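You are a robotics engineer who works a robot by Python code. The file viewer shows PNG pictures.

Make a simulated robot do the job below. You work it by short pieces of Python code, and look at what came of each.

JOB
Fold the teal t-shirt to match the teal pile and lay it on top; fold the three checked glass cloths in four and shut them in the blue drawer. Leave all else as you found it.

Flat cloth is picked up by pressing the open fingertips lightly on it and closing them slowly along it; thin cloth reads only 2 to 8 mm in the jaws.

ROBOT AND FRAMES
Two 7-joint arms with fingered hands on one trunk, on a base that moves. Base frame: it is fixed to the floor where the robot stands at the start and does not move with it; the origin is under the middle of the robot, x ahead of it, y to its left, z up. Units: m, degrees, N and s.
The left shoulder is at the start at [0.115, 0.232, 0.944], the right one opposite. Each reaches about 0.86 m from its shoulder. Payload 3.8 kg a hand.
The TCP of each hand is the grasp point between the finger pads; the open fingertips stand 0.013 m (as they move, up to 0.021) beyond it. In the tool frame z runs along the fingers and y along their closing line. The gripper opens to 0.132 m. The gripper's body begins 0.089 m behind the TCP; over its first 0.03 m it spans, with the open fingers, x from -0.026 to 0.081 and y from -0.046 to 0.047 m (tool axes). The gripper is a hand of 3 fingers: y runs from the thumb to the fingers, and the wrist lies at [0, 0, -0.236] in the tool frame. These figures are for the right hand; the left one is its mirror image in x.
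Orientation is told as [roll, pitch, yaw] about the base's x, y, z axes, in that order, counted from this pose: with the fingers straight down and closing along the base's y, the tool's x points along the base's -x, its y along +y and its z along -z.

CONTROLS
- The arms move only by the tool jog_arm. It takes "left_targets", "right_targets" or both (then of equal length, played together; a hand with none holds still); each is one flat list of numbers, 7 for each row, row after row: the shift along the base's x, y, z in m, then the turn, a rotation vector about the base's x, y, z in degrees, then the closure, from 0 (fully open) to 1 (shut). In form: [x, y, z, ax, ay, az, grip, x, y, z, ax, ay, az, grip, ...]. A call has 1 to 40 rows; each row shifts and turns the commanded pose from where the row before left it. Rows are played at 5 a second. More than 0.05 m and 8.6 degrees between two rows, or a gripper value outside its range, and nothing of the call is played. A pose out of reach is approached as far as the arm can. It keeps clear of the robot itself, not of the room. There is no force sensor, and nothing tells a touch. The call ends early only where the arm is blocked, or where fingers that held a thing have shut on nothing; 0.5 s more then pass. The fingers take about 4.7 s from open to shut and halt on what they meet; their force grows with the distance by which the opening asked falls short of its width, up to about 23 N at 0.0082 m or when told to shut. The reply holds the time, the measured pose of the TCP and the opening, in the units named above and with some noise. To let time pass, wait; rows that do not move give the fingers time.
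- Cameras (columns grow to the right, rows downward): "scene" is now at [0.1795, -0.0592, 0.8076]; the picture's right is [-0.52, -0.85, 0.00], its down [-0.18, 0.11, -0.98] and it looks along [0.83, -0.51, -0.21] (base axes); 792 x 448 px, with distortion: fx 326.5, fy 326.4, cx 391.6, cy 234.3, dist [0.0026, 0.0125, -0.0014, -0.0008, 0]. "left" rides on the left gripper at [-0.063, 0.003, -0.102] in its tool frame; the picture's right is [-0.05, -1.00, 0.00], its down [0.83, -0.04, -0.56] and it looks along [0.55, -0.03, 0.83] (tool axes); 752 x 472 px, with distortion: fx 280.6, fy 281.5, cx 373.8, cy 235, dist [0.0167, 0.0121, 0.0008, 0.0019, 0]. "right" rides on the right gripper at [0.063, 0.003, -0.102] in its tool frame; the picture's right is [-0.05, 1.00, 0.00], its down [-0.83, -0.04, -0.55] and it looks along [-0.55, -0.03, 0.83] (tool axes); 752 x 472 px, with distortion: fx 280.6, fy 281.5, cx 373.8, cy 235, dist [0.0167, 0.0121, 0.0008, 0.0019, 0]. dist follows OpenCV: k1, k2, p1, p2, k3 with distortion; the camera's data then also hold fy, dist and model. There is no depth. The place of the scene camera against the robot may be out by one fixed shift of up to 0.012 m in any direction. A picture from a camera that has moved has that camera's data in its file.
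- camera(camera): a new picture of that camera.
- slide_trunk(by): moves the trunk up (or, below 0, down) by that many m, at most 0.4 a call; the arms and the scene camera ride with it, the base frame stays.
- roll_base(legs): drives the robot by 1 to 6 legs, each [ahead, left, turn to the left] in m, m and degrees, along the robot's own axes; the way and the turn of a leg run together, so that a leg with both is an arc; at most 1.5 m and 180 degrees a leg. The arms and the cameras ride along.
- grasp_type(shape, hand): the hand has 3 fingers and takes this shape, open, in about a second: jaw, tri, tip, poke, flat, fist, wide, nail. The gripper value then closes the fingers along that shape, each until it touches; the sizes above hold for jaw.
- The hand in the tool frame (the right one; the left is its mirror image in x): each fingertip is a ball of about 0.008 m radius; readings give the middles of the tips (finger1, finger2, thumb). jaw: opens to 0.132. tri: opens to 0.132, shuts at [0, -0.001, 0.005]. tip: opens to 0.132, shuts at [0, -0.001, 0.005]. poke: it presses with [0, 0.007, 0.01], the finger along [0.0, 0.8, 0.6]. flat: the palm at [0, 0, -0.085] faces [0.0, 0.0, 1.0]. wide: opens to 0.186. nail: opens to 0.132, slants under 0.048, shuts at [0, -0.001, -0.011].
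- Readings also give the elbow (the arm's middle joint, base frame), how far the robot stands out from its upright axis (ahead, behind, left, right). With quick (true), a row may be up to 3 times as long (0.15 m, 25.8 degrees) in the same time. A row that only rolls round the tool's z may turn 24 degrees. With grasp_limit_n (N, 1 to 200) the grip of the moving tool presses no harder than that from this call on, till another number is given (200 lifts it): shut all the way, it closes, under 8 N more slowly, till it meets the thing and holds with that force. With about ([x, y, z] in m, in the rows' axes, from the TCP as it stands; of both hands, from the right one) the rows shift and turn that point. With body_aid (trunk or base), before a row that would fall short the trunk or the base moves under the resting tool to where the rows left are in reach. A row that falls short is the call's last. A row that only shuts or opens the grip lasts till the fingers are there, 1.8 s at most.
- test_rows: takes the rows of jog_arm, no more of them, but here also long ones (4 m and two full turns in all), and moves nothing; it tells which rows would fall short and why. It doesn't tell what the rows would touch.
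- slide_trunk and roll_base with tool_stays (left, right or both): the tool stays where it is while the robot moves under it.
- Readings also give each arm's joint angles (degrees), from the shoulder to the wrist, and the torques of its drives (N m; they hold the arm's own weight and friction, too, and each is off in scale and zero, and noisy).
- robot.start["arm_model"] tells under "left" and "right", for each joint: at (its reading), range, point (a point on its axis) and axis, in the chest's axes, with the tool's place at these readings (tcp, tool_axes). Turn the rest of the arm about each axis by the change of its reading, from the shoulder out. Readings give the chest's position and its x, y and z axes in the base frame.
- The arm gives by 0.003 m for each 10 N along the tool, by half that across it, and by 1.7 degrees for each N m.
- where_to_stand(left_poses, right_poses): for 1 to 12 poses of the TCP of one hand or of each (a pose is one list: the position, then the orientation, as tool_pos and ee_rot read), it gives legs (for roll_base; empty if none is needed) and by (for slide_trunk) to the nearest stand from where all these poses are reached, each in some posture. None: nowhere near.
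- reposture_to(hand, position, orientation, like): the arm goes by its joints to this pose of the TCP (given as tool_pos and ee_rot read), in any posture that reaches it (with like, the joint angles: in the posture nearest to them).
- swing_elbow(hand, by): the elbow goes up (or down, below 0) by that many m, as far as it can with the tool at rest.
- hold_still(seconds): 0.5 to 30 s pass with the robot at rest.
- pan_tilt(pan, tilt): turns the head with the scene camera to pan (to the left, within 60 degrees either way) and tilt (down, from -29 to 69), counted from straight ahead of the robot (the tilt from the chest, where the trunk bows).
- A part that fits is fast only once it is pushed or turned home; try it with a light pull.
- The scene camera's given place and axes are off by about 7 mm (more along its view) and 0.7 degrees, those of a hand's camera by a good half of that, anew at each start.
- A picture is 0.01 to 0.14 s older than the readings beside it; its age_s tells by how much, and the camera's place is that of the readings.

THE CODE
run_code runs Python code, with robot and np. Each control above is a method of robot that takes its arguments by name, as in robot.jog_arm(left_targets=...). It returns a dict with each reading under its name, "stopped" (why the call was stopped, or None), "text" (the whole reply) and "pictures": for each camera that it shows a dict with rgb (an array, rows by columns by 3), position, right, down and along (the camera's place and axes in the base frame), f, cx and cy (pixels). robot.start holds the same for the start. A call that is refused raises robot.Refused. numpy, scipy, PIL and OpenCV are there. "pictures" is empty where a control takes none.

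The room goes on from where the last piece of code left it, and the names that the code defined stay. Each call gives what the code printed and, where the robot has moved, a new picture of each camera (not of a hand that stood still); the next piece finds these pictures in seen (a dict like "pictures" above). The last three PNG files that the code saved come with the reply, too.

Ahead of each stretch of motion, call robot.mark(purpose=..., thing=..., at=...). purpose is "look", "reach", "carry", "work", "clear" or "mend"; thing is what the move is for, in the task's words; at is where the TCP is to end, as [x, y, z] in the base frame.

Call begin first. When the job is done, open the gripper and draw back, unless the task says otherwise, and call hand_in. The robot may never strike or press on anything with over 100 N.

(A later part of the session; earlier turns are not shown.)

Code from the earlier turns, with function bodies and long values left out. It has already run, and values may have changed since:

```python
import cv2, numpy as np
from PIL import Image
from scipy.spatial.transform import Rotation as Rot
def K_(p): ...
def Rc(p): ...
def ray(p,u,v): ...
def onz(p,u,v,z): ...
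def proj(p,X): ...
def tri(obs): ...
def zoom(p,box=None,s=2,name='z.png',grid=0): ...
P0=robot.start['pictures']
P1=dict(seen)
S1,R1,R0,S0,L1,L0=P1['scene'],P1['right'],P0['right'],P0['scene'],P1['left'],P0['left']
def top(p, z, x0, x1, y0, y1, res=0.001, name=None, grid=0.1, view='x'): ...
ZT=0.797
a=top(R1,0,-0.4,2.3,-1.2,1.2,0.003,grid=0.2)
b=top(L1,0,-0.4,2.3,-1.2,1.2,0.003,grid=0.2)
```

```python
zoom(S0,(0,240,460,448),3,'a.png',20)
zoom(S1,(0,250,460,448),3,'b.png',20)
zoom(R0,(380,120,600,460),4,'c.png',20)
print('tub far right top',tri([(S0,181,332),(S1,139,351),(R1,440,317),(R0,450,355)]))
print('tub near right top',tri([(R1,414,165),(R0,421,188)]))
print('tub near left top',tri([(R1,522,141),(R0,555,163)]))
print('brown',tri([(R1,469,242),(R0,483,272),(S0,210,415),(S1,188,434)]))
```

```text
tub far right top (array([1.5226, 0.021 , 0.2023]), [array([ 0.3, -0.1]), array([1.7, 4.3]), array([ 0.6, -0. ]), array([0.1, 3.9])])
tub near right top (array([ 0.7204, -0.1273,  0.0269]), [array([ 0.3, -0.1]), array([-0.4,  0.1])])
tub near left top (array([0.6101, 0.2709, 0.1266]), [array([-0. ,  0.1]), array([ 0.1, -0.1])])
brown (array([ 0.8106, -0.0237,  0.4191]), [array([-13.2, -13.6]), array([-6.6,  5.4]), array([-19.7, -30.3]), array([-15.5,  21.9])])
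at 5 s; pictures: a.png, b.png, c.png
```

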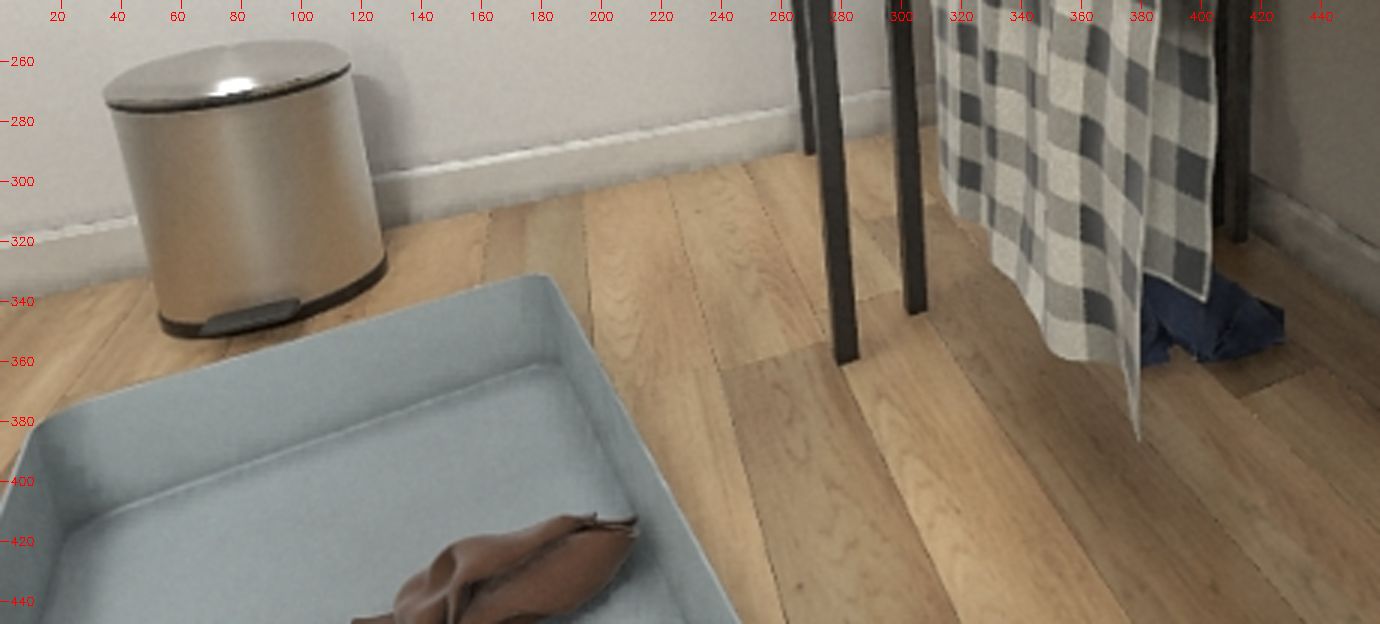

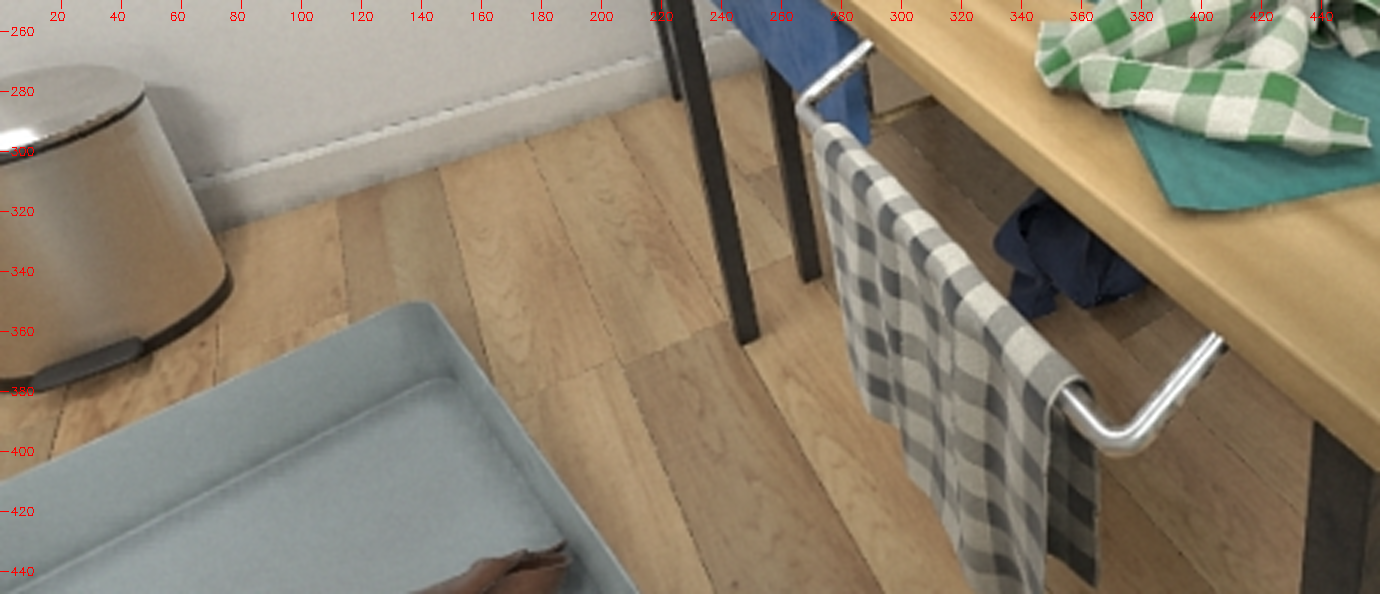

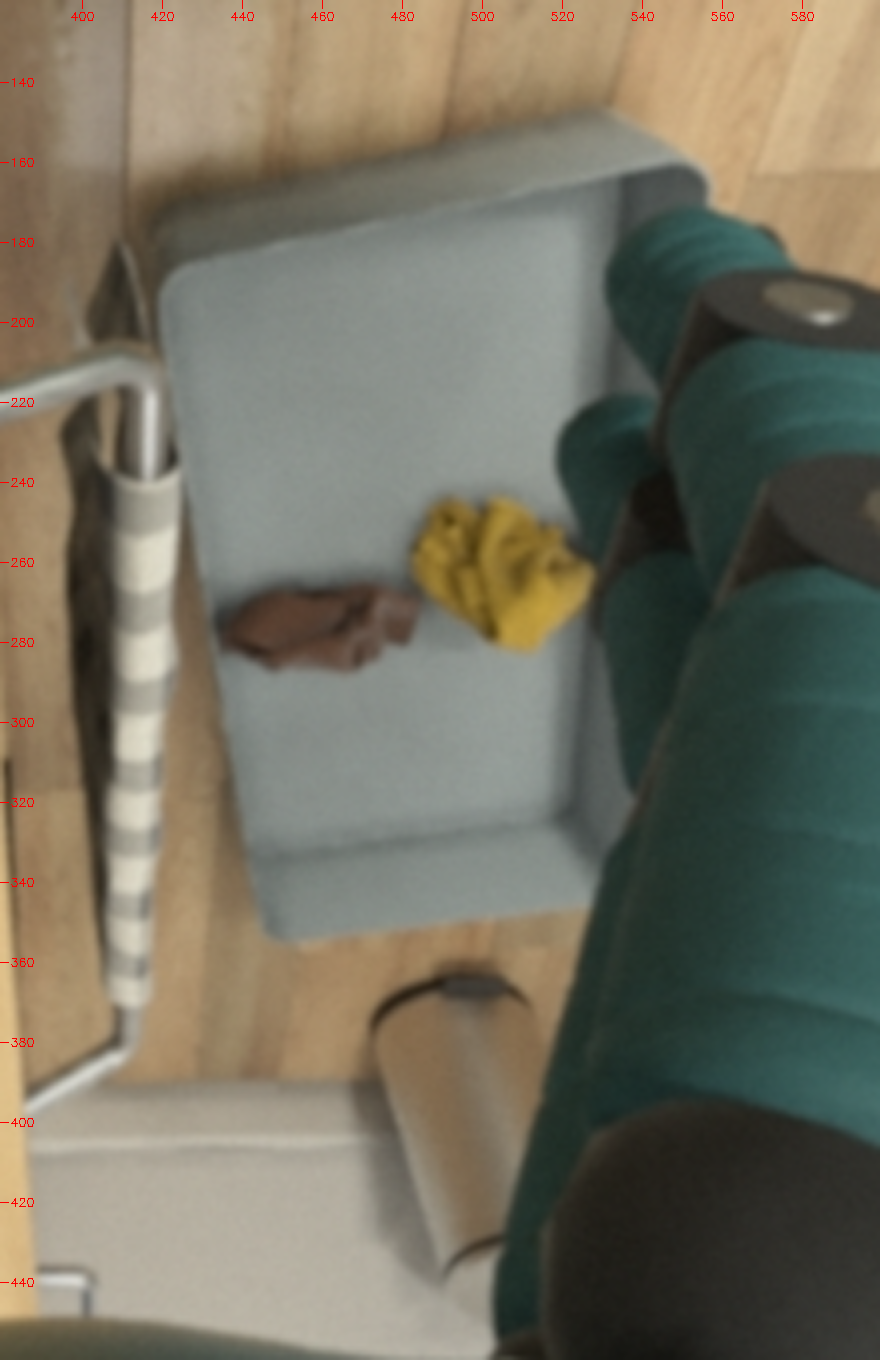

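```python
robot.mark(purpose="look",thing="the floor round the tub in front of the table",at=[0.34,-0.27,1.14])
r=robot.pan_tilt(pan=8,tilt=32)
S2=robot.camera(camera='scene')['pictures']['scene']
r=robot.pan_tilt(pan=60,tilt=32)
S3=robot.camera(camera='scene')['pictures']['scene']
zoom(S2,None,2,'a.png',50); zoom(S3,None,2,'b.png',50)
```

```text
at 8 s; pictures: scene, a.png, b.png
```

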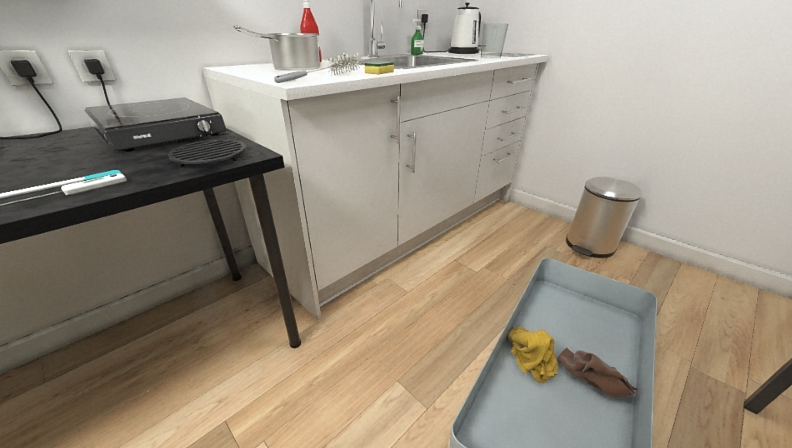

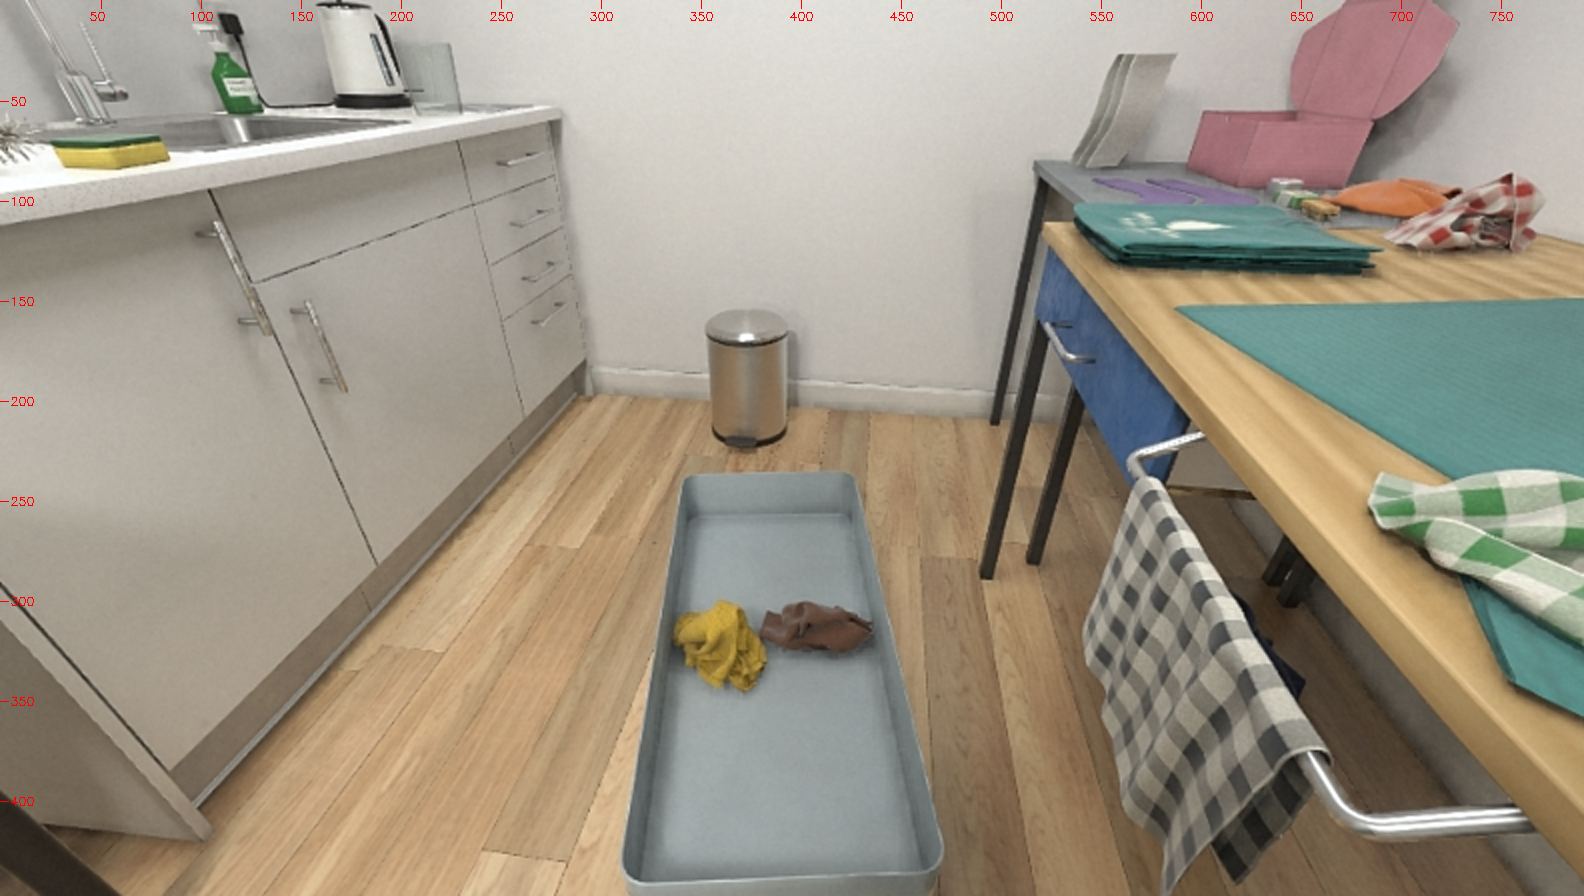

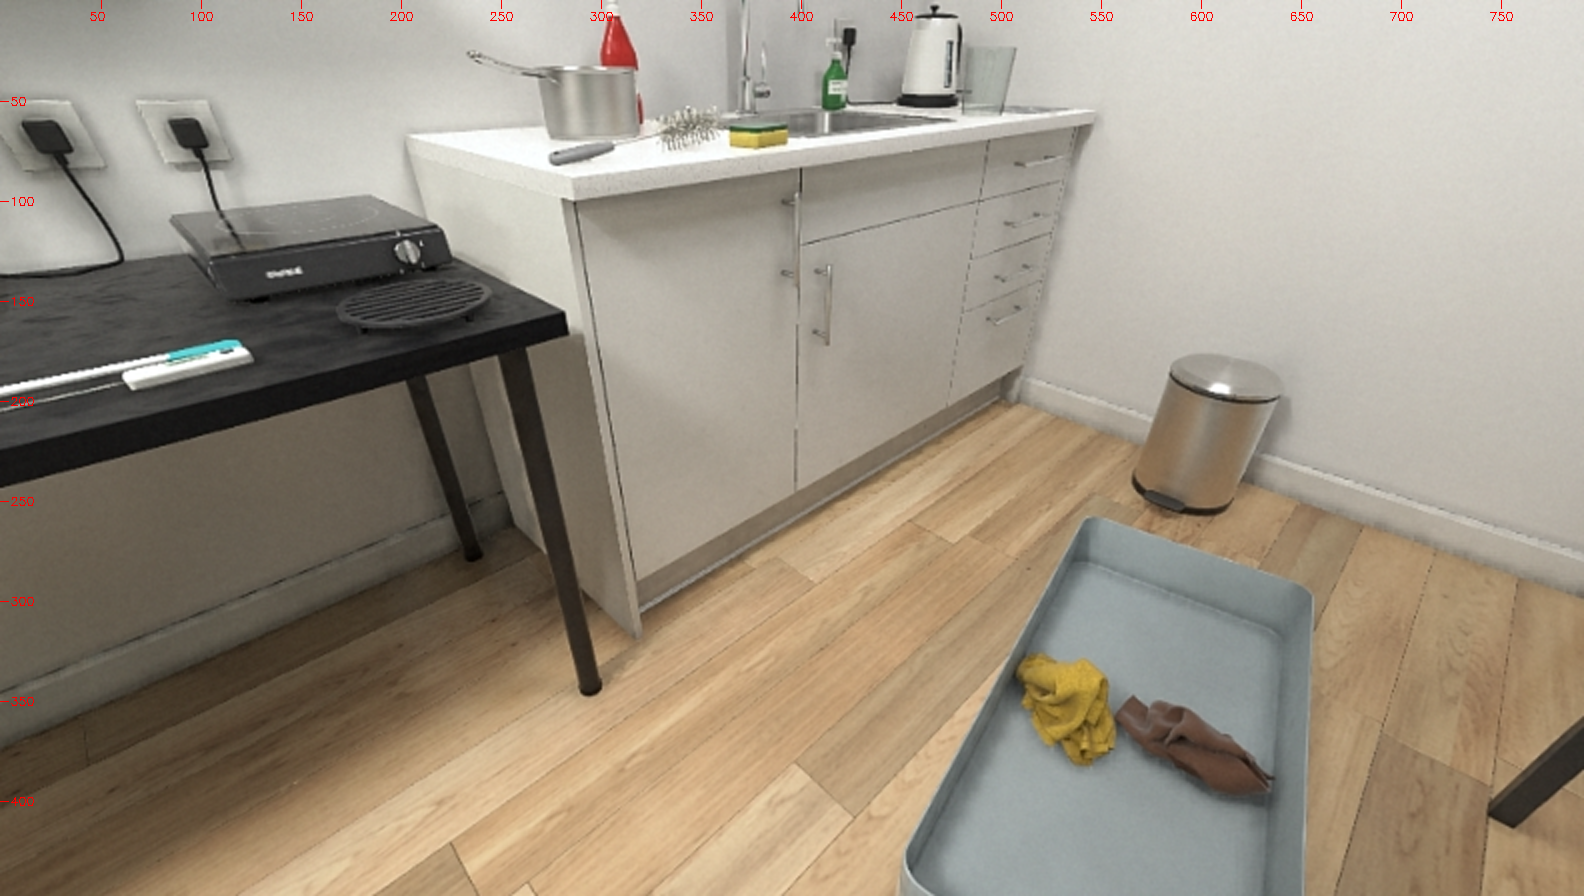

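```python
a=top(S2,0,-0.2,2.4,-0.8,1.5,0.003,grid=0.2);b=top(S3,0,-0.2,2.4,-0.8,1.5,0.003,grid=0.2)
Image.fromarray(np.hstack([a,b])).save('a.png')
for n,(u,v) in dict(nl=(311,438),nr=(471,432),fl=(342,238),fr=(425,237)).items():
    print(n,[onz(S2,u,v,z) for z in (0.14,0.16,0.18)])
print('inner bottom',onz(S2,346,258,0.003),onz(S2,423,257,0.003))
print(tri([(S2,425,237),(R1,440,317),(S0,181,332),(S1,139,351)]))
print(tri([(S2,313,440),(R1,521,142),(R0,554,164)]))
print(tri([(S2,469,433),(R1,414.5,164),(R0,422,188)]))
print('leg',tri([(S2,493,289),(S0,282,361),(S1,249,364)]))
print('handle',tri([(S2,533,179),(S0,278,197),(S1,230,246),(R1,396,347)]),tri([(S2,522,161),(S0,265,193),(S1,217,231),(R1,396,369)]))
print('rail',tri([(S2,567,229),(S0,305,196),(S1,267,285),(R1,401,282)]),tri([(S2,680,411),(S0,412,232),(S1,372,397),(R1,400,142)]))
```

```text
nl [array([0.6238, 0.2859, 0.14  ]), array([0.6148, 0.2799, 0.16  ]), array([0.6058, 0.274 , 0.18  ])]
nr [array([ 0.6971, -0.1316,  0.14  ]), array([ 0.6865, -0.1284,  0.16  ]), array([ 0.6759, -0.1252,  0.18  ])]
fl [array([1.5808, 0.4648, 0.14  ]), array([1.5508, 0.4549, 0.16  ]), array([1.5208, 0.445 , 0.18  ])]
fr [array([1.6499, 0.0415, 0.14  ]), array([1.6183, 0.0409, 0.16  ]), array([1.5868, 0.0403, 0.18  ])]
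inner bottom [1.5947 0.4578 0.003 ] [1.6618 0.0455 0.003 ]
(array([1.5529, 0.0275, 0.1928]), [array([2.4, 1.7]), array([1.1, 2.3]), array([-1.4, -0.8]), array([-0.6,  2.7])])
(array([0.6256, 0.2837, 0.1047]), [array([0.7, 4.2]), array([1. , 1.4]), array([0.1, 1.1])])
(array([ 0.6895, -0.1337,  0.1168]), [array([1.9, 6.6]), array([0.8, 1.3]), array([0.6, 2.8])])
leg (array([ 1.4498, -0.3063,  0.0066]), [array([ 1.4, -0.6]), array([-0.4,  0.6]), array([-0.9,  0.8])])
handle (array([ 1.0389, -0.2442,  0.7257]), [array([3.9, 0.6]), array([-2.1, -0.1]), array([0.2, 2.6]), array([1.1, 2.4])]) (array([ 1.1603, -0.2412,  0.7277]), [array([4. , 1.5]), array([-0.1, -0.4]), array([-0.8,  3.4]), array([2.3, 4. ])])
rail (array([ 0.7479, -0.2311,  0.7513]), [array([4.1, 0. ]), array([0.2, 0.6]), array([-1. ,  2.5]), array([1.5, 2. ])]) (array([ 0.4239, -0.2345,  0.7451]), [array([6.8, 1.4]), array([2.2, 0. ]), array([-0.2,  5.4]), array([1.7, 3.8])])
at 8 s; pictures: a.png
```

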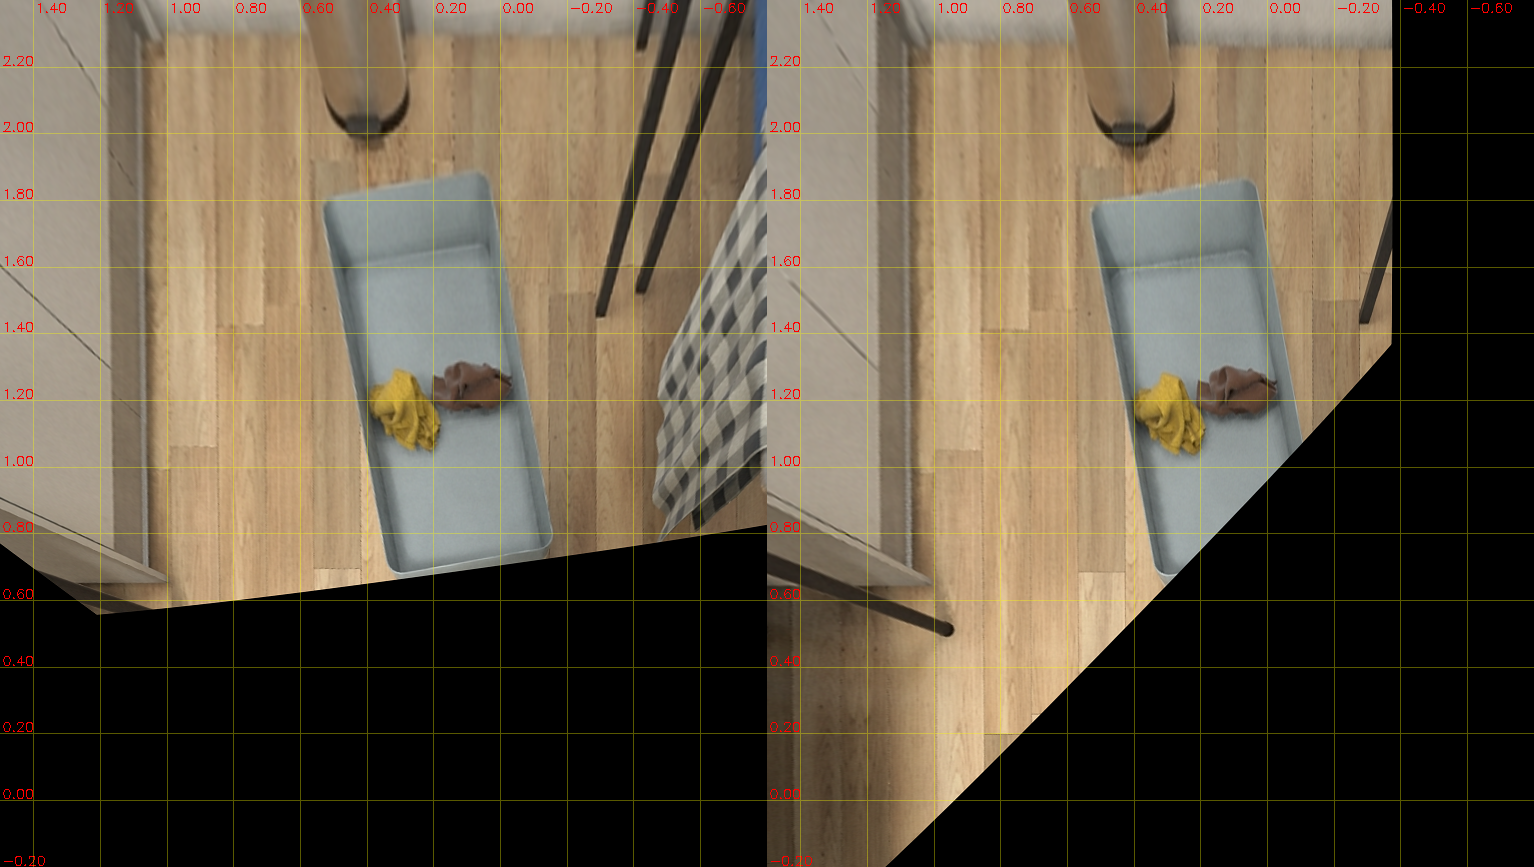

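```python
from scipy.optimize import least_squares
for p,n in [(S0,'scene'),(S1,'scene'),(S2,'scene'),(S3,'scene'),(R0,'right'),(R1,'right'),(L0,'left'),(L1,'left')]: p['cam']=n
def gray(im):
    g=cv2.cvtColor(im,cv2.COLOR_RGB2GRAY).astype(np.float32)
    return cv2.GaussianBlur(g,(0,0),1.2)-cv2.GaussianBlur(g,(0,0),8)
def match(pa,pb,z,box,res,w=20,srch=25,thr=0.8,n=300):
    x0,x1,y0,y1=box
    A=top(pa,z,*box,res,grid=0);B=top(pb,z,*box,res,grid=0)
    ma=cv2.erode((A.sum(2)>0).astype(np.uint8),np.ones((2*w+5,2*w+5)));mb=cv2.erode((B.sum(2)>0).astype(np.uint8),np.ones((2*w+5,2*w+5)))
    ga,gb=gray(A),gray(B)
    c=cv2.goodFeaturesToTrack(ga,n,0.002,12,mask=ma&mb,blockSize=9)
    out=[]
    if c is None: return out
    for j,i in c[:,0].astype(int):
        if i-w-srch<0 or j-w-srch<0 or i+w+srch>=A.shape[0] or j+w+srch>=A.shape[1]: continue
        T=ga[i-w:i+w+1,j-w:j+w+1];Sr=gb[i-w-srch:i+w+srch+1,j-w-srch:j+w+srch+1]
        m=cv2.matchTemplate(Sr,T,cv2.TM_CCOEFF_NORMED);_,mx,_,(a,b)=cv2.minMaxLoc(m)
        if mx<thr or a in(0,2*srch) or b in (0,2*srch): continue
        m2=m.copy();cv2.circle(m2,(a,b),5,-1,-1)
        if m2.max()>mx-0.04: continue
        da=(m[b,a-1]-m[b,a+1])/(2*(m[b,a-1]-2*mx+m[b,a+1]));db=(m[b-1,a]-m[b+1,a])/(2*(m[b-1,a]-2*mx+m[b+1,a]))
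        Xa=[x1-i*res,y1-j*res,z];Xb=[x1-(i+b+db-srch)*res,y1-(j+a+da-srch)*res,z]
        out.append((pa,proj(pa,Xa)[0],pb,proj(pb,Xb)[0],np.array(Xa),np.array(Xb)))
    return out
pics=dict(S0=S0,S1=S1,S2=S2,S3=S3,R0=R0,R1=R1,L0=L0,L1=L1)
import itertools
MF=[];MT=[]
for a,b in itertools.combinations(pics,2):
    m=match(pics[a],pics[b],0,(-0.4,2.3,-1.0,1.3),0.004,w=16,srch=25,thr=0.75)
    mt=match(pics[a],pics[b],0.80,(0.2,1.3,-1.1,-0.15),0.002,w=18,srch=30,thr=0.75) if a not in('S0','S3') and b not in('S0','S3') else []
    print(a,b,len(m),len(mt)); MF+=m;MT+=mt
```

```text
S0 S1 64 0
S0 S2 83 0
S0 S3 65 0
S0 R0 12 0
S0 R1 17 0
S0 L0 0 0
S0 L1 0 0
S1 S2 63 29
S1 S3 59 0
S1 R0 10 23
S1 R1 23 52
S1 L0 0 0
S1 L1 0 6
S2 S3 162 0
S2 R0 28 1
S2 R1 42 11
S2 L0 0 0
S2 L1 0 0
S3 R0 48 0
S3 R1 72 0
S3 L0 14 0
S3 L1 26 0
R0 R1 76 21
R0 L0 32 0
R0 L1 28 6
R1 L0 34 0
R1 L1 46 15
L0 L1 77 0
at 8 s; pictures: none, as the robot has not moved
```

```python
def corr(p,cal=None):
    cal=CAL if cal is None else cal
    c=cal[p['cam']]; R=Rc(p)
    Rn=Rot.from_rotvec(c[:3]).as_matrix()@R
    q=dict(p); q['right'],q['down'],q['along']=Rn
    q['position']=np.array(p['position'])+R.T@c[3:6]
    if p['cam']=='scene':
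        h=np.radians(p.get('hd',0.)); q['position']=q['position']+Rot.from_euler('z',h).apply(c[6:9])
    q['raw']=p
    return q
def nrm(p,uv):
    n=cv2.undistortPoints(np.array(uv,float).reshape(-1,1,2),K_(p),np.array(p['dist'],float))[:,0]
    return np.c_[n,np.ones(len(n))]
def group(M):
    G={}
    for pa,ua,pb,ub,*_ in M: G.setdefault((id(pa),id(pb)),[pa,pb,[],[]]); g=G[(id(pa),id(pb))]; g[2].append(ua); g[3].append(ub)
    return [(pa,pb,nrm(pa,ua),nrm(pb,ub)) for pa,pb,ua,ub in G.values()]
def unpack(v): return dict(scene=v[:9],right=v[9:15],left=v[15:21])
def transfer(G,z,cal):
    out=[]
    for pa,pb,na,nb in G:
        qa,qb=corr(pa,cal),corr(pb,cal)
        r=[]
        for q1,n1,q2,n2 in((qa,na,qb,nb),(qb,nb,qa,na)):
            d=n1@Rc(q1);X=q1['position']+d*((z-q1['position'][2])/d[:,2])[:,None]
            C=(X-q2['position'])@Rc(q2).T; r.append((C[:,:2]/C[:,2:]-n2[:,:2])*q2['f'])
        out.append(np.hstack(r)*0.7)
    return np.vstack(out)
GF,GT=group(MF),group(MT)
sig=np.r_[[0.01]*3,0.005,0.005,0.008,[0.006]*3,[0.006]*3,[0.003]*3,[0.006]*3,[0.003]*3]
def res(v):
    cal=unpack(v)
    e=np.r_[transfer(GF,0,cal).ravel(),transfer(GT,v[21],cal).ravel()]
    e=np.sign(e)*np.sqrt(np.log1p((e/sc)**2))*sc
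    return np.r_[e*0.5,v[:21]/sig]
v=np.r_[np.zeros(21),0.8]
for sc in (4,2,1,0.7):
    o=least_squares(res,v,x_scale=np.r_[sig,0.01]);v=o.x
CAL=unpack(v);ZT=v[21]
for k,c in CAL.items(): print(k,np.degrees(c[:3]),c[3:])
print(ZT,np.median(np.abs(transfer(GF,0,CAL))),np.median(np.abs(transfer(GT,ZT,CAL))),np.sqrt(np.diag(np.linalg.inv(o.jac.T@o.jac))))
C={k:corr(p) for k,p in pics.items()}
print(tri([(C['S2'],425,237),(C['R1'],440,317),(C['S0'],181,332),(C['S1'],139,351)]))
print(tri([(C['S2'],313,440),(C['R1'],521,142),(C['R0'],554,164)]))
print(tri([(C['S2'],469,433),(C['R1'],414.5,164),(C['R0'],422,188)]))
print('sleeve tip',tri([(C['S1'],391,319),(C['R1'],365.5,179),(C['R0'],358.5,283),(C['L1'],601,90)]))
print('hem near',tri([(C['S1'],267,212),(C['R1'],365.5,364),(C['S2'],588,153)]))
print('collar',tri([(C['S1'],586,276),(C['R1'],144,114)]))
print('handle',tri([(C['S2'],533,179),(C['S0'],278,197),(C['S1'],230,246),(C['R1'],396,347)]),tri([(C['S2'],522,161),(C['S0'],265,193),(C['S1'],217,231),(C['R1'],396,369)]))
```

```text
scene [0.667  0.1104 0.3512] [ 0.0021  0.003  -0.0068  0.0066 -0.0011 -0.004 ]
right [ 0.4169 -0.2998 -0.2695] [-0.0004  0.001  -0.0023]
left [ 0.1075  0.16   -0.755 ] [-0.0007  0.0026 -0.0019]
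0.7950953801359045 0.23469730989988447 0.6074679209952412 [0.0009 0.002  0.0009 0.0013 0.0027 0.0014 0.0023 0.0026 0.0027 0.001  0.0014 0.0019 0.0022 0.002  0.002  0.002  0.002  0.0023 0.0023 0.0021 0.002  0.0018]
(array([1.6302, 0.0405, 0.1276]), [array([-0.3, -0.1]), array([-1.2, -0.8]), array([-1.6, -0.2]), array([-0. , -0.7])])
(array([0.6192, 0.2762, 0.1275]), [array([-0.1, -4. ]), array([-0.3, -1.3]), array([-0.4, -1.2])])
(array([ 0.6856, -0.1323,  0.1306]), [array([-0.5, -0.3]), array([-0.2, -0.9]), array([-0.1,  1. ])])
sleeve tip (array([ 0.4637, -0.2955,  0.801 ]), [array([ 0.4, -1.2]), array([ 0.5, -0.3]), array([-0.4, -0.8]), array([-0.5, -0.7])])
hem near (array([ 1.0117, -0.3342,  0.7962]), [array([-0.2, -0.7]), array([-0.2, -0.4]), array([-0.4,  0.4])])
collar (array([ 0.3497, -0.619 ,  0.7967]), [array([0.3, 0.1]), array([0.3, 0.3])])
handle (array([ 1.068 , -0.2465,  0.705 ]), [array([ 0.3, -0.6]), array([-2.2,  0.1]), array([ 0.7, -0.6]), array([-0.9, -1. ])]) (array([ 1.1998, -0.244 ,  0.7041]), [array([0.8, 0.3]), array([-0.2,  0. ]), array([-0.4,  0.3]), array([0.2, 0.5])])
at 8 s; pictures: none, as the robot has not moved
```

```python
a=top(C['S2'],0.128,0.4,1.8,-0.4,0.7,0.0016,grid=0.1);b=top(C['R1'],0.128,0.4,1.8,-0.4,0.7,0.0016,grid=0.1)
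Image.fromarray(np.hstack([a,b])).save('a.png')
top(C['S1'],0.797,0.1,1.7,-1.15,-0.1,0.0012,'b.png',view='y')
r=robot.where_to_stand(left_poses=[[1.08,0.37,0.11,0,0,10]],right_poses=[[1.15,-0.05,0.11,0,0,10]]);print(r['text'])
r=robot.where_to_stand(left_poses=[[0.85,0.33,0.11,0,0,10]],right_poses=[[0.92,-0.09,0.11,0,0,10]]);print(r['text'])
r=robot.where_to_stand(left_poses=[[1.08,0.37,0.11,0,0,10]]);print(r['text'])
```

```text
legs: None
by: None
legs: None
by: None
legs: [[0.675, 0.6, 0.0], [0.0, 0.0, -60.0]]
by: -0.4
at 8 s; pictures: scene, a.png, b.png
```

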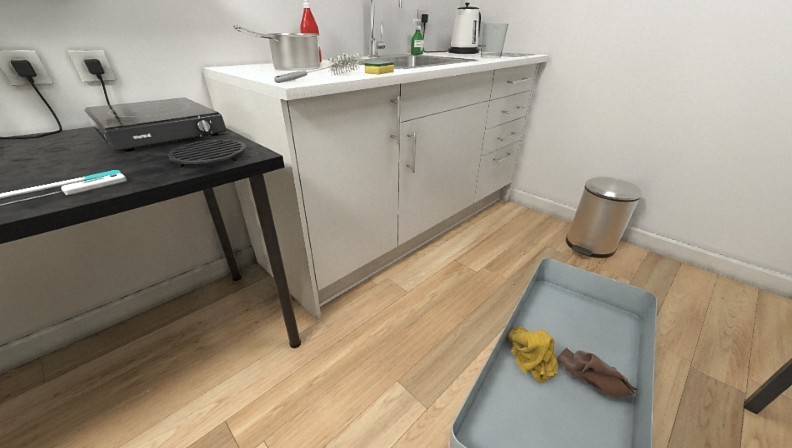

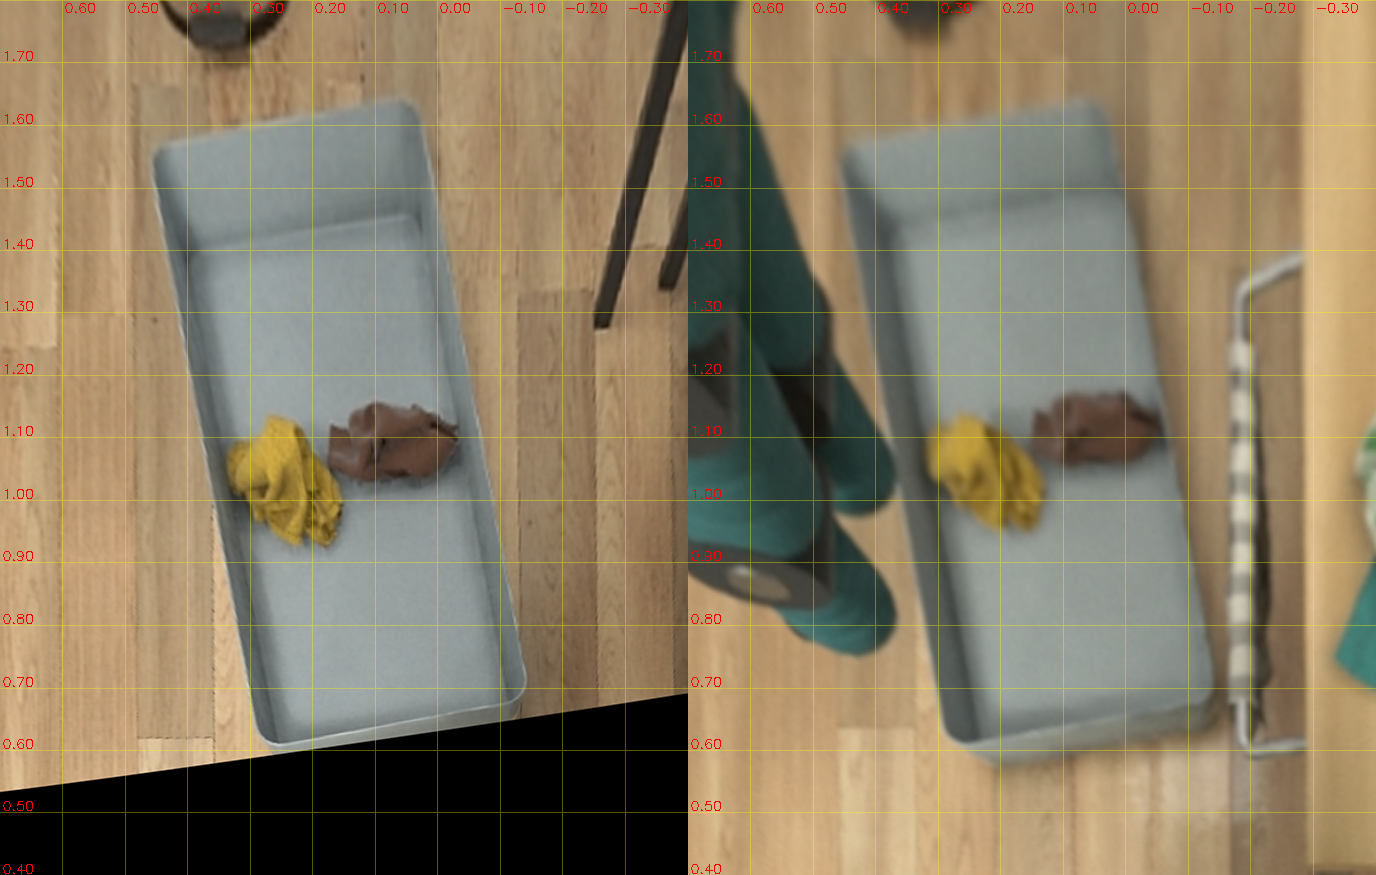

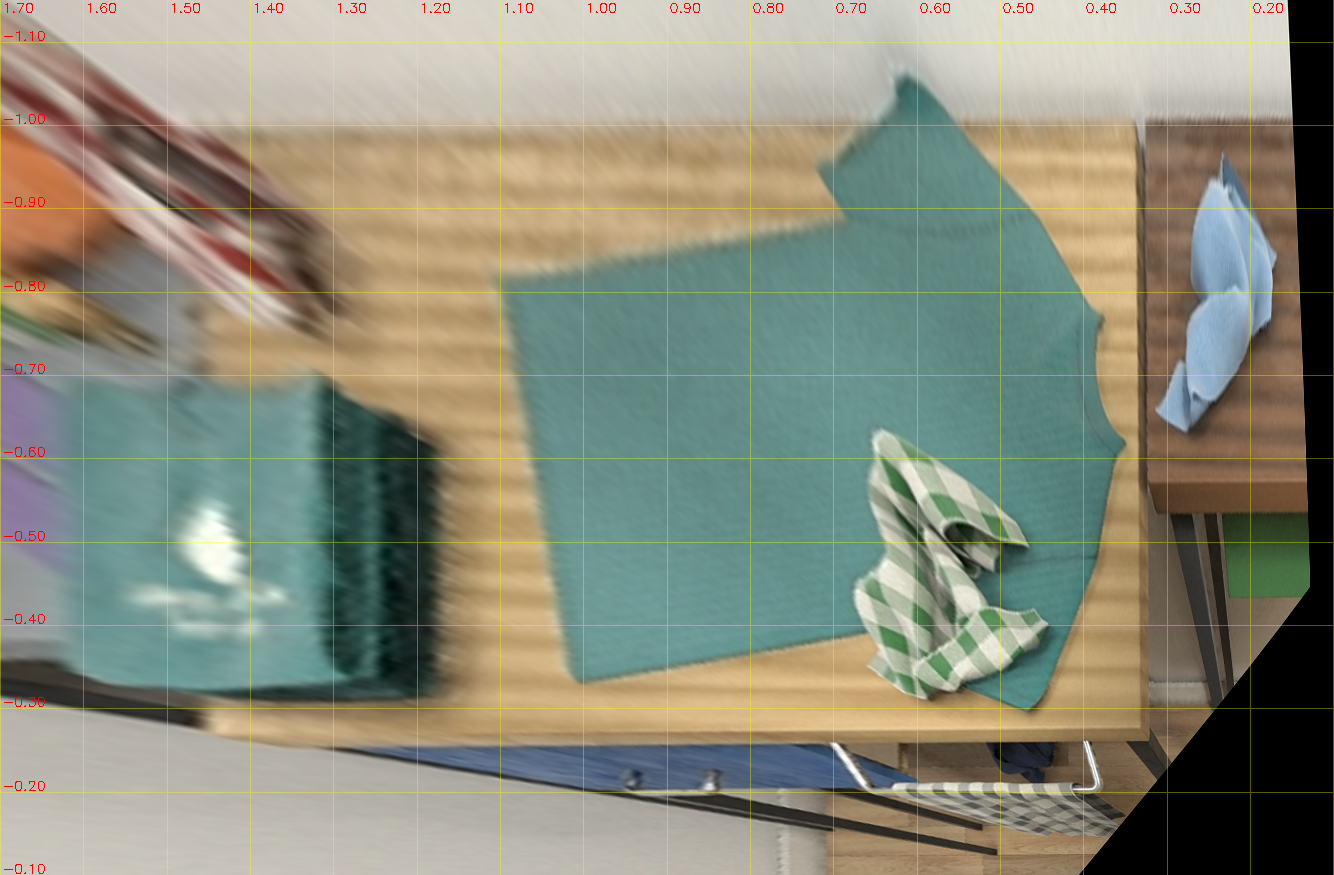

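```python
AM=robot.start['arm_model']
R00=np.diag([-1.,1,-1])
def Rt(rpy): return Rot.from_euler('xyz',rpy,degrees=True).as_matrix()@R00
def rpy_of(R): return Rot.from_matrix(R@R00.T).as_euler('xyz',degrees=True)
def rotm(a,t):
    x,y,z=a;c,s=np.cos(t),np.sin(t);C_=1-c
    return np.array([[c+x*x*C_,x*y*C_-z*s,x*z*C_+y*s],[y*x*C_+z*s,c+y*y*C_,y*z*C_-x*s],[z*x*C_-y*s,z*y*C_+x*s,c+z*z*C_]])
AMn={h:dict(at=np.array(m['at']),P=np.array(m['point']),A=np.array(m['axis'])/np.linalg.norm(m['axis'],axis=1)[:,None],tcp=np.array(m['tcp']),T=Rot.from_matrix(np.array(m['tool_axes']).T).as_matrix(),rng=np.array(m['range'])) for h,m in AM.items()}
def fk(h,q,chest,jac=False):
    m=AMn[h];cp,cR=chest;R=cR.copy();t=np.array(cp,float);pts=[];axs=[]
    for i in range(7):
        pts.append(R@m['P'][i]+t);axs.append(R@m['A'][i])
        Ri=rotm(m['A'][i],np.radians(q[i]-m['at'][i])); t=t+R@(m['P'][i]-Ri@m['P'][i]); R=R@Ri
    p=R@m['tcp']+t;pts=np.array(pts);axs=np.array(axs)
    if jac: return p,R@m['T'],pts,np.vstack([np.cross(axs,p-pts).T,axs.T])
    return p,R@m['T'],pts
def chest_of(r): return np.array(r['chest position']),Rot.from_matrix(np.array(r['chest axes']).T).as_matrix()
def chest_at(x,y,hd,cx,cz,bow):
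    Rz=Rot.from_euler('z',hd,degrees=True).as_matrix()
    return np.array([x,y,0])+Rz@[cx,0,cz],Rz@Rot.from_euler('y',bow,degrees=True).as_matrix()
def ik(h,p,R,chest,q0,it=60,mar=2):
    q=np.array(q0,float);lo,hi=AMn[h]['rng'].T
    for k in range(it):
        a,B,pts,J=fk(h,q,chest,True)
        e=np.r_[p-a,0.25*Rot.from_matrix(R@B.T).as_rotvec()];J=J*np.r_[1,1,1,.25,.25,.25][:,None]
        if np.linalg.norm(e)<2e-4: break
        w=np.ones(7)
        for _ in range(3):
            Jw=J*w;dq=np.degrees(w*(Jw.T@np.linalg.solve(Jw@Jw.T+2e-4*np.eye(6),e)))
            bad=((q+dq<lo+mar)&(q<=lo+mar+1e-6))|((q+dq>hi-mar)&(q>=hi-mar-1e-6))
            if not bad.any(): break
            w[bad]=0
        dq*=min(1,15/max(1e-9,np.abs(dq).max()));q=np.clip(q+dq,lo+mar,hi-mar)
    a,B,pts=fk(h,q,chest)
    return q,np.linalg.norm(p-a),np.degrees(np.linalg.norm(Rot.from_matrix(R@B.T).as_rotvec())),pts
ST=robot.camera(camera='scene'); print(ST.keys())
r=robot.pan_tilt.__doc__; print(r)
ch=(np.array([-0.0155,-0.0001,1.1816]),Rot.from_euler('y',7.7,degrees=True).as_matrix())
ql=[107.8, 33.9, -67.7, 84.1, -76.5, 99.6, -14.6];qr=[90.4, 84.4, -48.7, 119.3, 115.3, -107.4, -28.4]
for h,q in(('left',ql),('right',qr)):
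    p,R,pts=fk(h,q,ch);print(p,rpy_of(R));print(pts)
for y in (0.372,0.6,0.85):
  for pit in (-20,-35,-50):
    c=chest_at(0.43,0.42,0,0.12,0.705,62)
    print(y,pit,*[np.round(x,3) for x in ik('left',np.array([1.083,y,0.105]),Rt([0,pit,8]),c,ql)[:3]])
```

```text
dict_keys(['stopped', 'text', 'taken', 'pictures'])
None
[ 0.4404 -0.0084  1.1021] [0.0096 0.4082 0.2905]
[[ 0.0043  0.1738  1.1789]
 [ 0.027   0.2349  1.2015]
 [ 0.1191  0.2531  1.2247]
 [ 0.3388  0.2666  1.2829]
 [ 0.3905  0.1844  1.3051]
 [ 0.442  -0.0084  1.3386]
 [ 0.4416 -0.0085  1.2836]]
[ 0.3411 -0.2744  1.1412] [-0.8021  0.1341  0.1082]
[[ 0.0043 -0.174   1.1789]
 [ 0.0272 -0.2369  1.1956]
 [ 0.0679 -0.3221  1.217 ]
 [ 0.1851 -0.5066  1.2801]
 [ 0.25   -0.442   1.3196]
 [ 0.3417 -0.2712  1.3776]
 [ 0.3416 -0.2719  1.3226]]
0.372 -20 [ 116.304    8.088  -81.597   25.327 -134.676   50.265  -18.395] 0.0 0.007
0.372 -35 [ 112.598   11.417  -88.266   38.432 -158.605   53.369    6.821] 0.0 0.005
0.372 -50 [ 114.833    4.989 -115.753   33.124 -160.901   54.563   33.159] 0.0 0.013
0.6 -20 [ 103.505   47.952  -73.137   67.714 -140.769   51.799  -19.062] 0.0 0.001
0.6 -35 [ 114.923   48.534 -104.724   74.364 -162.      47.307   22.765] 0.0 0.024
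0.6 -50 [ 128.615   29.817 -145.      70.398 -162.      55.671   63.479] 0.006 3.815
0.85 -20 [  92.292   66.229  -62.924   56.443 -113.787   33.485  -57.956] 0.0 0.008
0.85 -35 [  83.884   68.167  -61.055   65.493 -154.787   22.657  -18.965] 0.0 0.017
0.85 -50 [  61.749   34.854    8.409   64.282 -161.684   19.538  -78.819] 0.0 0.013
at 8 s; pictures: none, as the robot has not moved
```

```python
from scipy.interpolate import PchipInterpolator
from scipy.spatial.transform import Slerp
HANDS=('left','right')
CMD={};GR={'left':0.,'right':0.};ST=None;TIPS=[];PICS=[]
def upd(r,sync=True):
    global ST
    ST=r
    for h in HANDS:
        if sync or h not in CMD: CMD[h]=(np.array(r[h+'_tool_pos'],float),Rt(r[h+'_ee_rot']))
        TIPS.append((h,r[h+'_shape'],GR[h],r[h+'_grip_width'],np.array(r[h+'_fingertips'])))
    if r.get('stopped'): print('STOPPED:',r['stopped'])
    return r
def show(r=None):
    r=r or ST
    for h in HANDS: print(h,r[h+'_tool_pos'],r[h+'_ee_rot'],'w',r[h+'_grip_width'],'q',r[h+'_joint angles'],'elb',r[h+'_elbow'])
    print('t',r['clock'],'base',r['robot x, y, heading'],'out',r['stands out'],'chest',r['chest position'],'bow %.1f'%np.degrees(np.arccos(r['chest axes'][2][2])),'trunk',r['trunk travel left (down, up)'])
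def snap(*cams):
    out=[]
    for c in cams:
        p=robot.camera(camera=c)['pictures'][c];p['cam']=c;p['hd']=ST['robot x, y, heading'][2];p['st']=ST;PICS.append(p);out.append(corr(p))
    return out[0] if len(out)==1 else out
def leg(a,b):
    th=np.radians(b[2]-a[2]);h=np.radians(a[2])
    d=np.array([[np.cos(h),np.sin(h)],[-np.sin(h),np.cos(h)]])@(np.array(b[:2])-a[:2])
    if abs(th)>1e-4: d=np.linalg.solve(np.array([[np.sin(th),np.cos(th)-1],[1-np.cos(th),np.sin(th)]])/th,d)
    return [round(float(d[0]),4),round(float(d[1]),4),round(float(np.degrees(th)),2)]
def walk(*goals,**kw):
    a=np.array(ST['robot x, y, heading'],float);L=[]
    for g in goals: L.append(leg(a,np.array(g,float)));a=np.array(g,float)
    return upd(robot.roll_base(legs=L,**kw))
def asR(o): return Rt(o) if np.ndim(o)==1 else np.array(o)
def plan(left=None,right=None,v=0.04,w=7.0,lin=False,gstep=None,ease=True):
    """waypoints (p,o,g); None keeps the value before. v may be a list, one per segment."""
    W={h:x for h,x in(('left',left),('right',right)) if x}
    n=max(len(x) for x in W.values());K={}
    for h,x in W.items():
        P=[CMD[h][0]];Rr=[CMD[h][1]];G=[GR[h]]
        for wp in list(x)+[None]*(n-len(x)):
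            wp=tuple(wp or ())+(None,)*3
            P.append(P[-1] if wp[0] is None else np.array(wp[0],float));Rr.append(Rr[-1] if wp[1] is None else asR(wp[1]));G.append(G[-1] if wp[2] is None else wp[2])
        K[h]=(np.array(P),Rot.from_matrix(np.array(Rr)),np.array(G,float))
    vs=np.broadcast_to(v,(n,));c=np.full(n,0.3)
    for h,(P,Rr,G) in K.items():
        c=np.maximum(c,np.linalg.norm(np.diff(P,axis=0),axis=1)/vs)
        c=np.maximum(c,np.degrees((Rr[1:]*Rr[:-1].inv()).magnitude())/w)
        if gstep: c=np.maximum(c,np.abs(np.diff(G))/gstep)
    T=np.r_[0,np.cumsum(c)];N=int(np.ceil(T[-1]))+(1 if ease and T[-1]>2 else 0)
    while True:
        wt=np.ones(N)
        if ease and N>3: wt[0]=wt[-1]=0.5
        t=np.minimum(np.r_[0,np.cumsum(wt)]/wt.sum()*T[-1],T[-1]);out={};ok=True
        for h,(P,Rr,G) in K.items():
            p=np.array([np.interp(t,T,P[:,i]) for i in range(3)]).T if lin or n==1 else PchipInterpolator(T,P)(t)
            R=Slerp(T,Rr)(t);g=np.interp(t,T,G)
            rows=np.c_[np.diff(p,axis=0),np.degrees((R[1:]*R[:-1].inv()).as_rotvec()),np.clip(g[1:],0,1)]
            ok&=np.linalg.norm(rows[:,:3],axis=1).max()<0.0495 and np.linalg.norm(rows[:,3:6],axis=1).max()<8.5
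            out[h]=(rows,p,R)
        if ok: return out
        N+=1
def test(pl,full=False):
    N=len(next(iter(pl.values()))[0]);kw={}
    for h,(rows,p,R) in pl.items():
        if N>40:
            i=np.unique(np.round(np.linspace(0,N,41)).astype(int));rows=np.c_[np.diff(p[i],axis=0),np.degrees((R[i[1:]]*R[i[:-1]].inv()).as_rotvec()),rows[i[1:]-1,6]]
        kw[h+'_targets']=[float(x) for x in rows.ravel()]
    r=robot.test_rows(**kw)
    if full: print(N,'rows;',r['text'])
    return r
def run(pl,**kw):
    N=len(next(iter(pl.values()))[0]);k=int(np.ceil(N/40));b=np.round(np.linspace(0,N,k+1)).astype(int)
    for i,j in zip(b[:-1],b[1:]):
        r=robot.jog_arm(**{h+'_targets':[float(x) for x in rows[i:j].ravel()] for h,(rows,p,R) in pl.items()},**kw)
        for h,(rows,p,R) in pl.items(): CMD[h]=(p[j].copy(),R[j].as_matrix());GR[h]=float(rows[j-1,6])
        upd(r,sync=False)
        bad=[h for h in pl if np.linalg.norm(np.array(r[h+'_tool_pos'])-CMD[h][0])>0.012]
        if r.get('stopped') or bad:
            print('OFF',bad,r['text']);upd(r);return False
    return True
upd(dict(robot.start,**{'robot x, y, heading':[-0.0019,-0.0004,0.1]}))
robot.mark(purpose="reach",thing="the tub that stands in the way before the table",at=[1.043,0.365,0.105])
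walk((0.41,0.40,0));show()
upd(robot.pan_tilt(pan=0,tilt=45))
```

```text
STOPPED: stopped in leg 1: the robot was blocked; the commanded pose is now the measured one
left [0.7571, 0.2963, 1.1027] [0.0, 0.4, 0.3] w 0.132 q [107.9, 33.8, -67.7, 84.0, -76.5, 99.7, -14.5] elb [0.6541, 0.5701, 1.2843]
right [0.6579, 0.0306, 1.1421] [-0.9, 0.1, 0.2] w 0.132 q [90.5, 84.4, -48.6, 119.3, 115.3, -107.5, -28.4] elb [0.5009, -0.2019, 1.2809]
t 17.4 base [0.315, 0.3029, 0.3] out [0.53, 0.28, 0.33, 0.57] chest [0.3014, 0.305, 1.1817] bow 7.7 trunk [-0.479, 0.003]
at 19 s; pictures: scene, right, left
```

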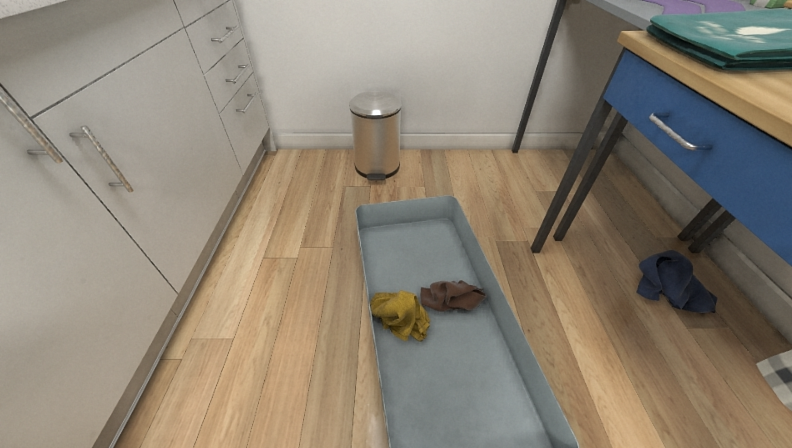

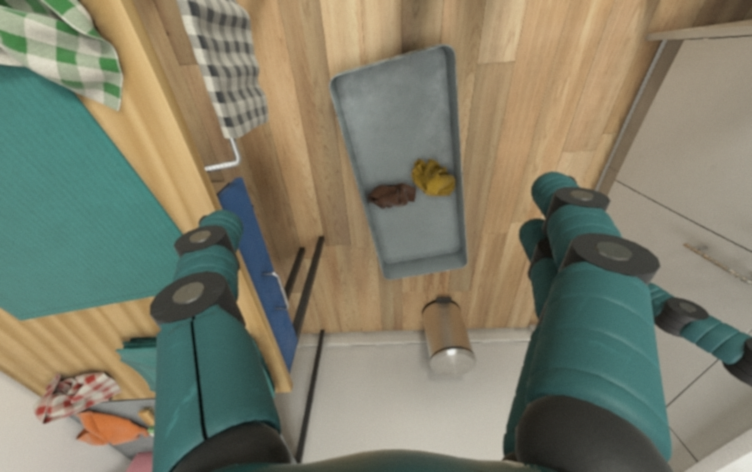

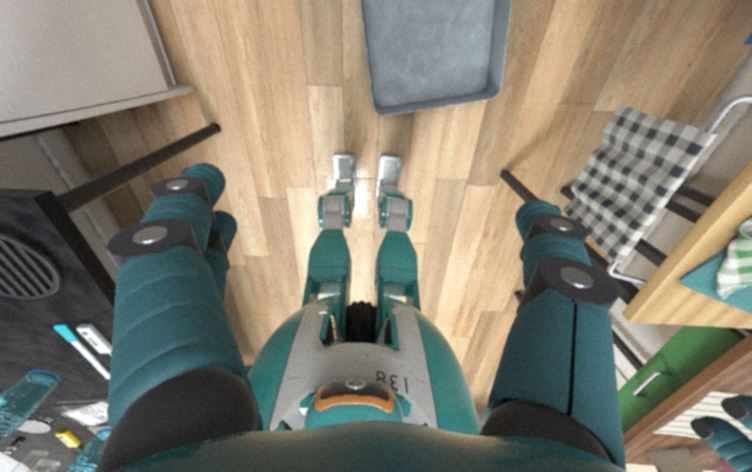

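```python
S4,R4,L4=snap('scene','right','left')
a=top(S4,0.128,0.1,1.8,-0.4,0.7,0.002,grid=0.1);b=top(R4,0.128,0.1,1.8,-0.4,0.7,0.002,grid=0.1);c=top(L4,0.128,0.1,1.8,-0.4,0.7,0.002,grid=0.1)
Image.fromarray(np.hstack([a,b,c])).save('a.png')
zoom(L4,(230,0,530,472),3,'b.png',20)
print(ST['text'])
```

```text
clock: 18.9
left_tool_pos: [0.756, 0.2954, 1.1033]
left_ee_rot: [0.1, 0.3, 0.3]
left_grip_width: 0.132
left_shape: jaw
left_fingertips: [[-0.0122, 0.0743, 0.0058], [0.0123, 0.0738, 0.0054], [0.0005, -0.0749, 0.0037]]
left_joint angles: [107.9, 33.8, -67.7, 84.0, -76.5, 99.7, -14.5]
left_joint torques: [12.42, 5.07, 6.96, -1.34, 0.02, 0.09, -0.01]
left_elbow: [0.6541, 0.5701, 1.2843]
right_tool_pos: [0.6567, 0.0292, 1.1422]
right_ee_rot: [-0.8, 0.0, 0.2]
right_grip_width: 0.132
right_shape: jaw
right_fingertips: [[0.012, 0.0738, 0.0047], [-0.0117, 0.0737, 0.0041], [0.0004, -0.075, 0.0035]]
right_joint angles: [90.5, 84.4, -48.6, 119.3, 115.3, -107.5, -28.4]
right_joint torques: [12.38, 3.4, 4.75, -1.86, -0.09, -0.01, 0.14]
right_elbow: [0.5001, -0.203, 1.2811]
trunk travel left (down, up): [-0.479, 0.003]
robot x, y, heading: [0.3145, 0.3024, 0.3]
stands out: [0.53, 0.28, 0.33, 0.57]
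chest position: [0.3, 0.3037, 1.1816]
chest axes: [[0.991, 0.0001, -0.1338], [-0.0001, 1.0, -0.0001], [0.1338, 0.0001, 0.991]]
head pan, tilt: [0.1, 44.9]
at 19 s; pictures: a.png, b.png
```

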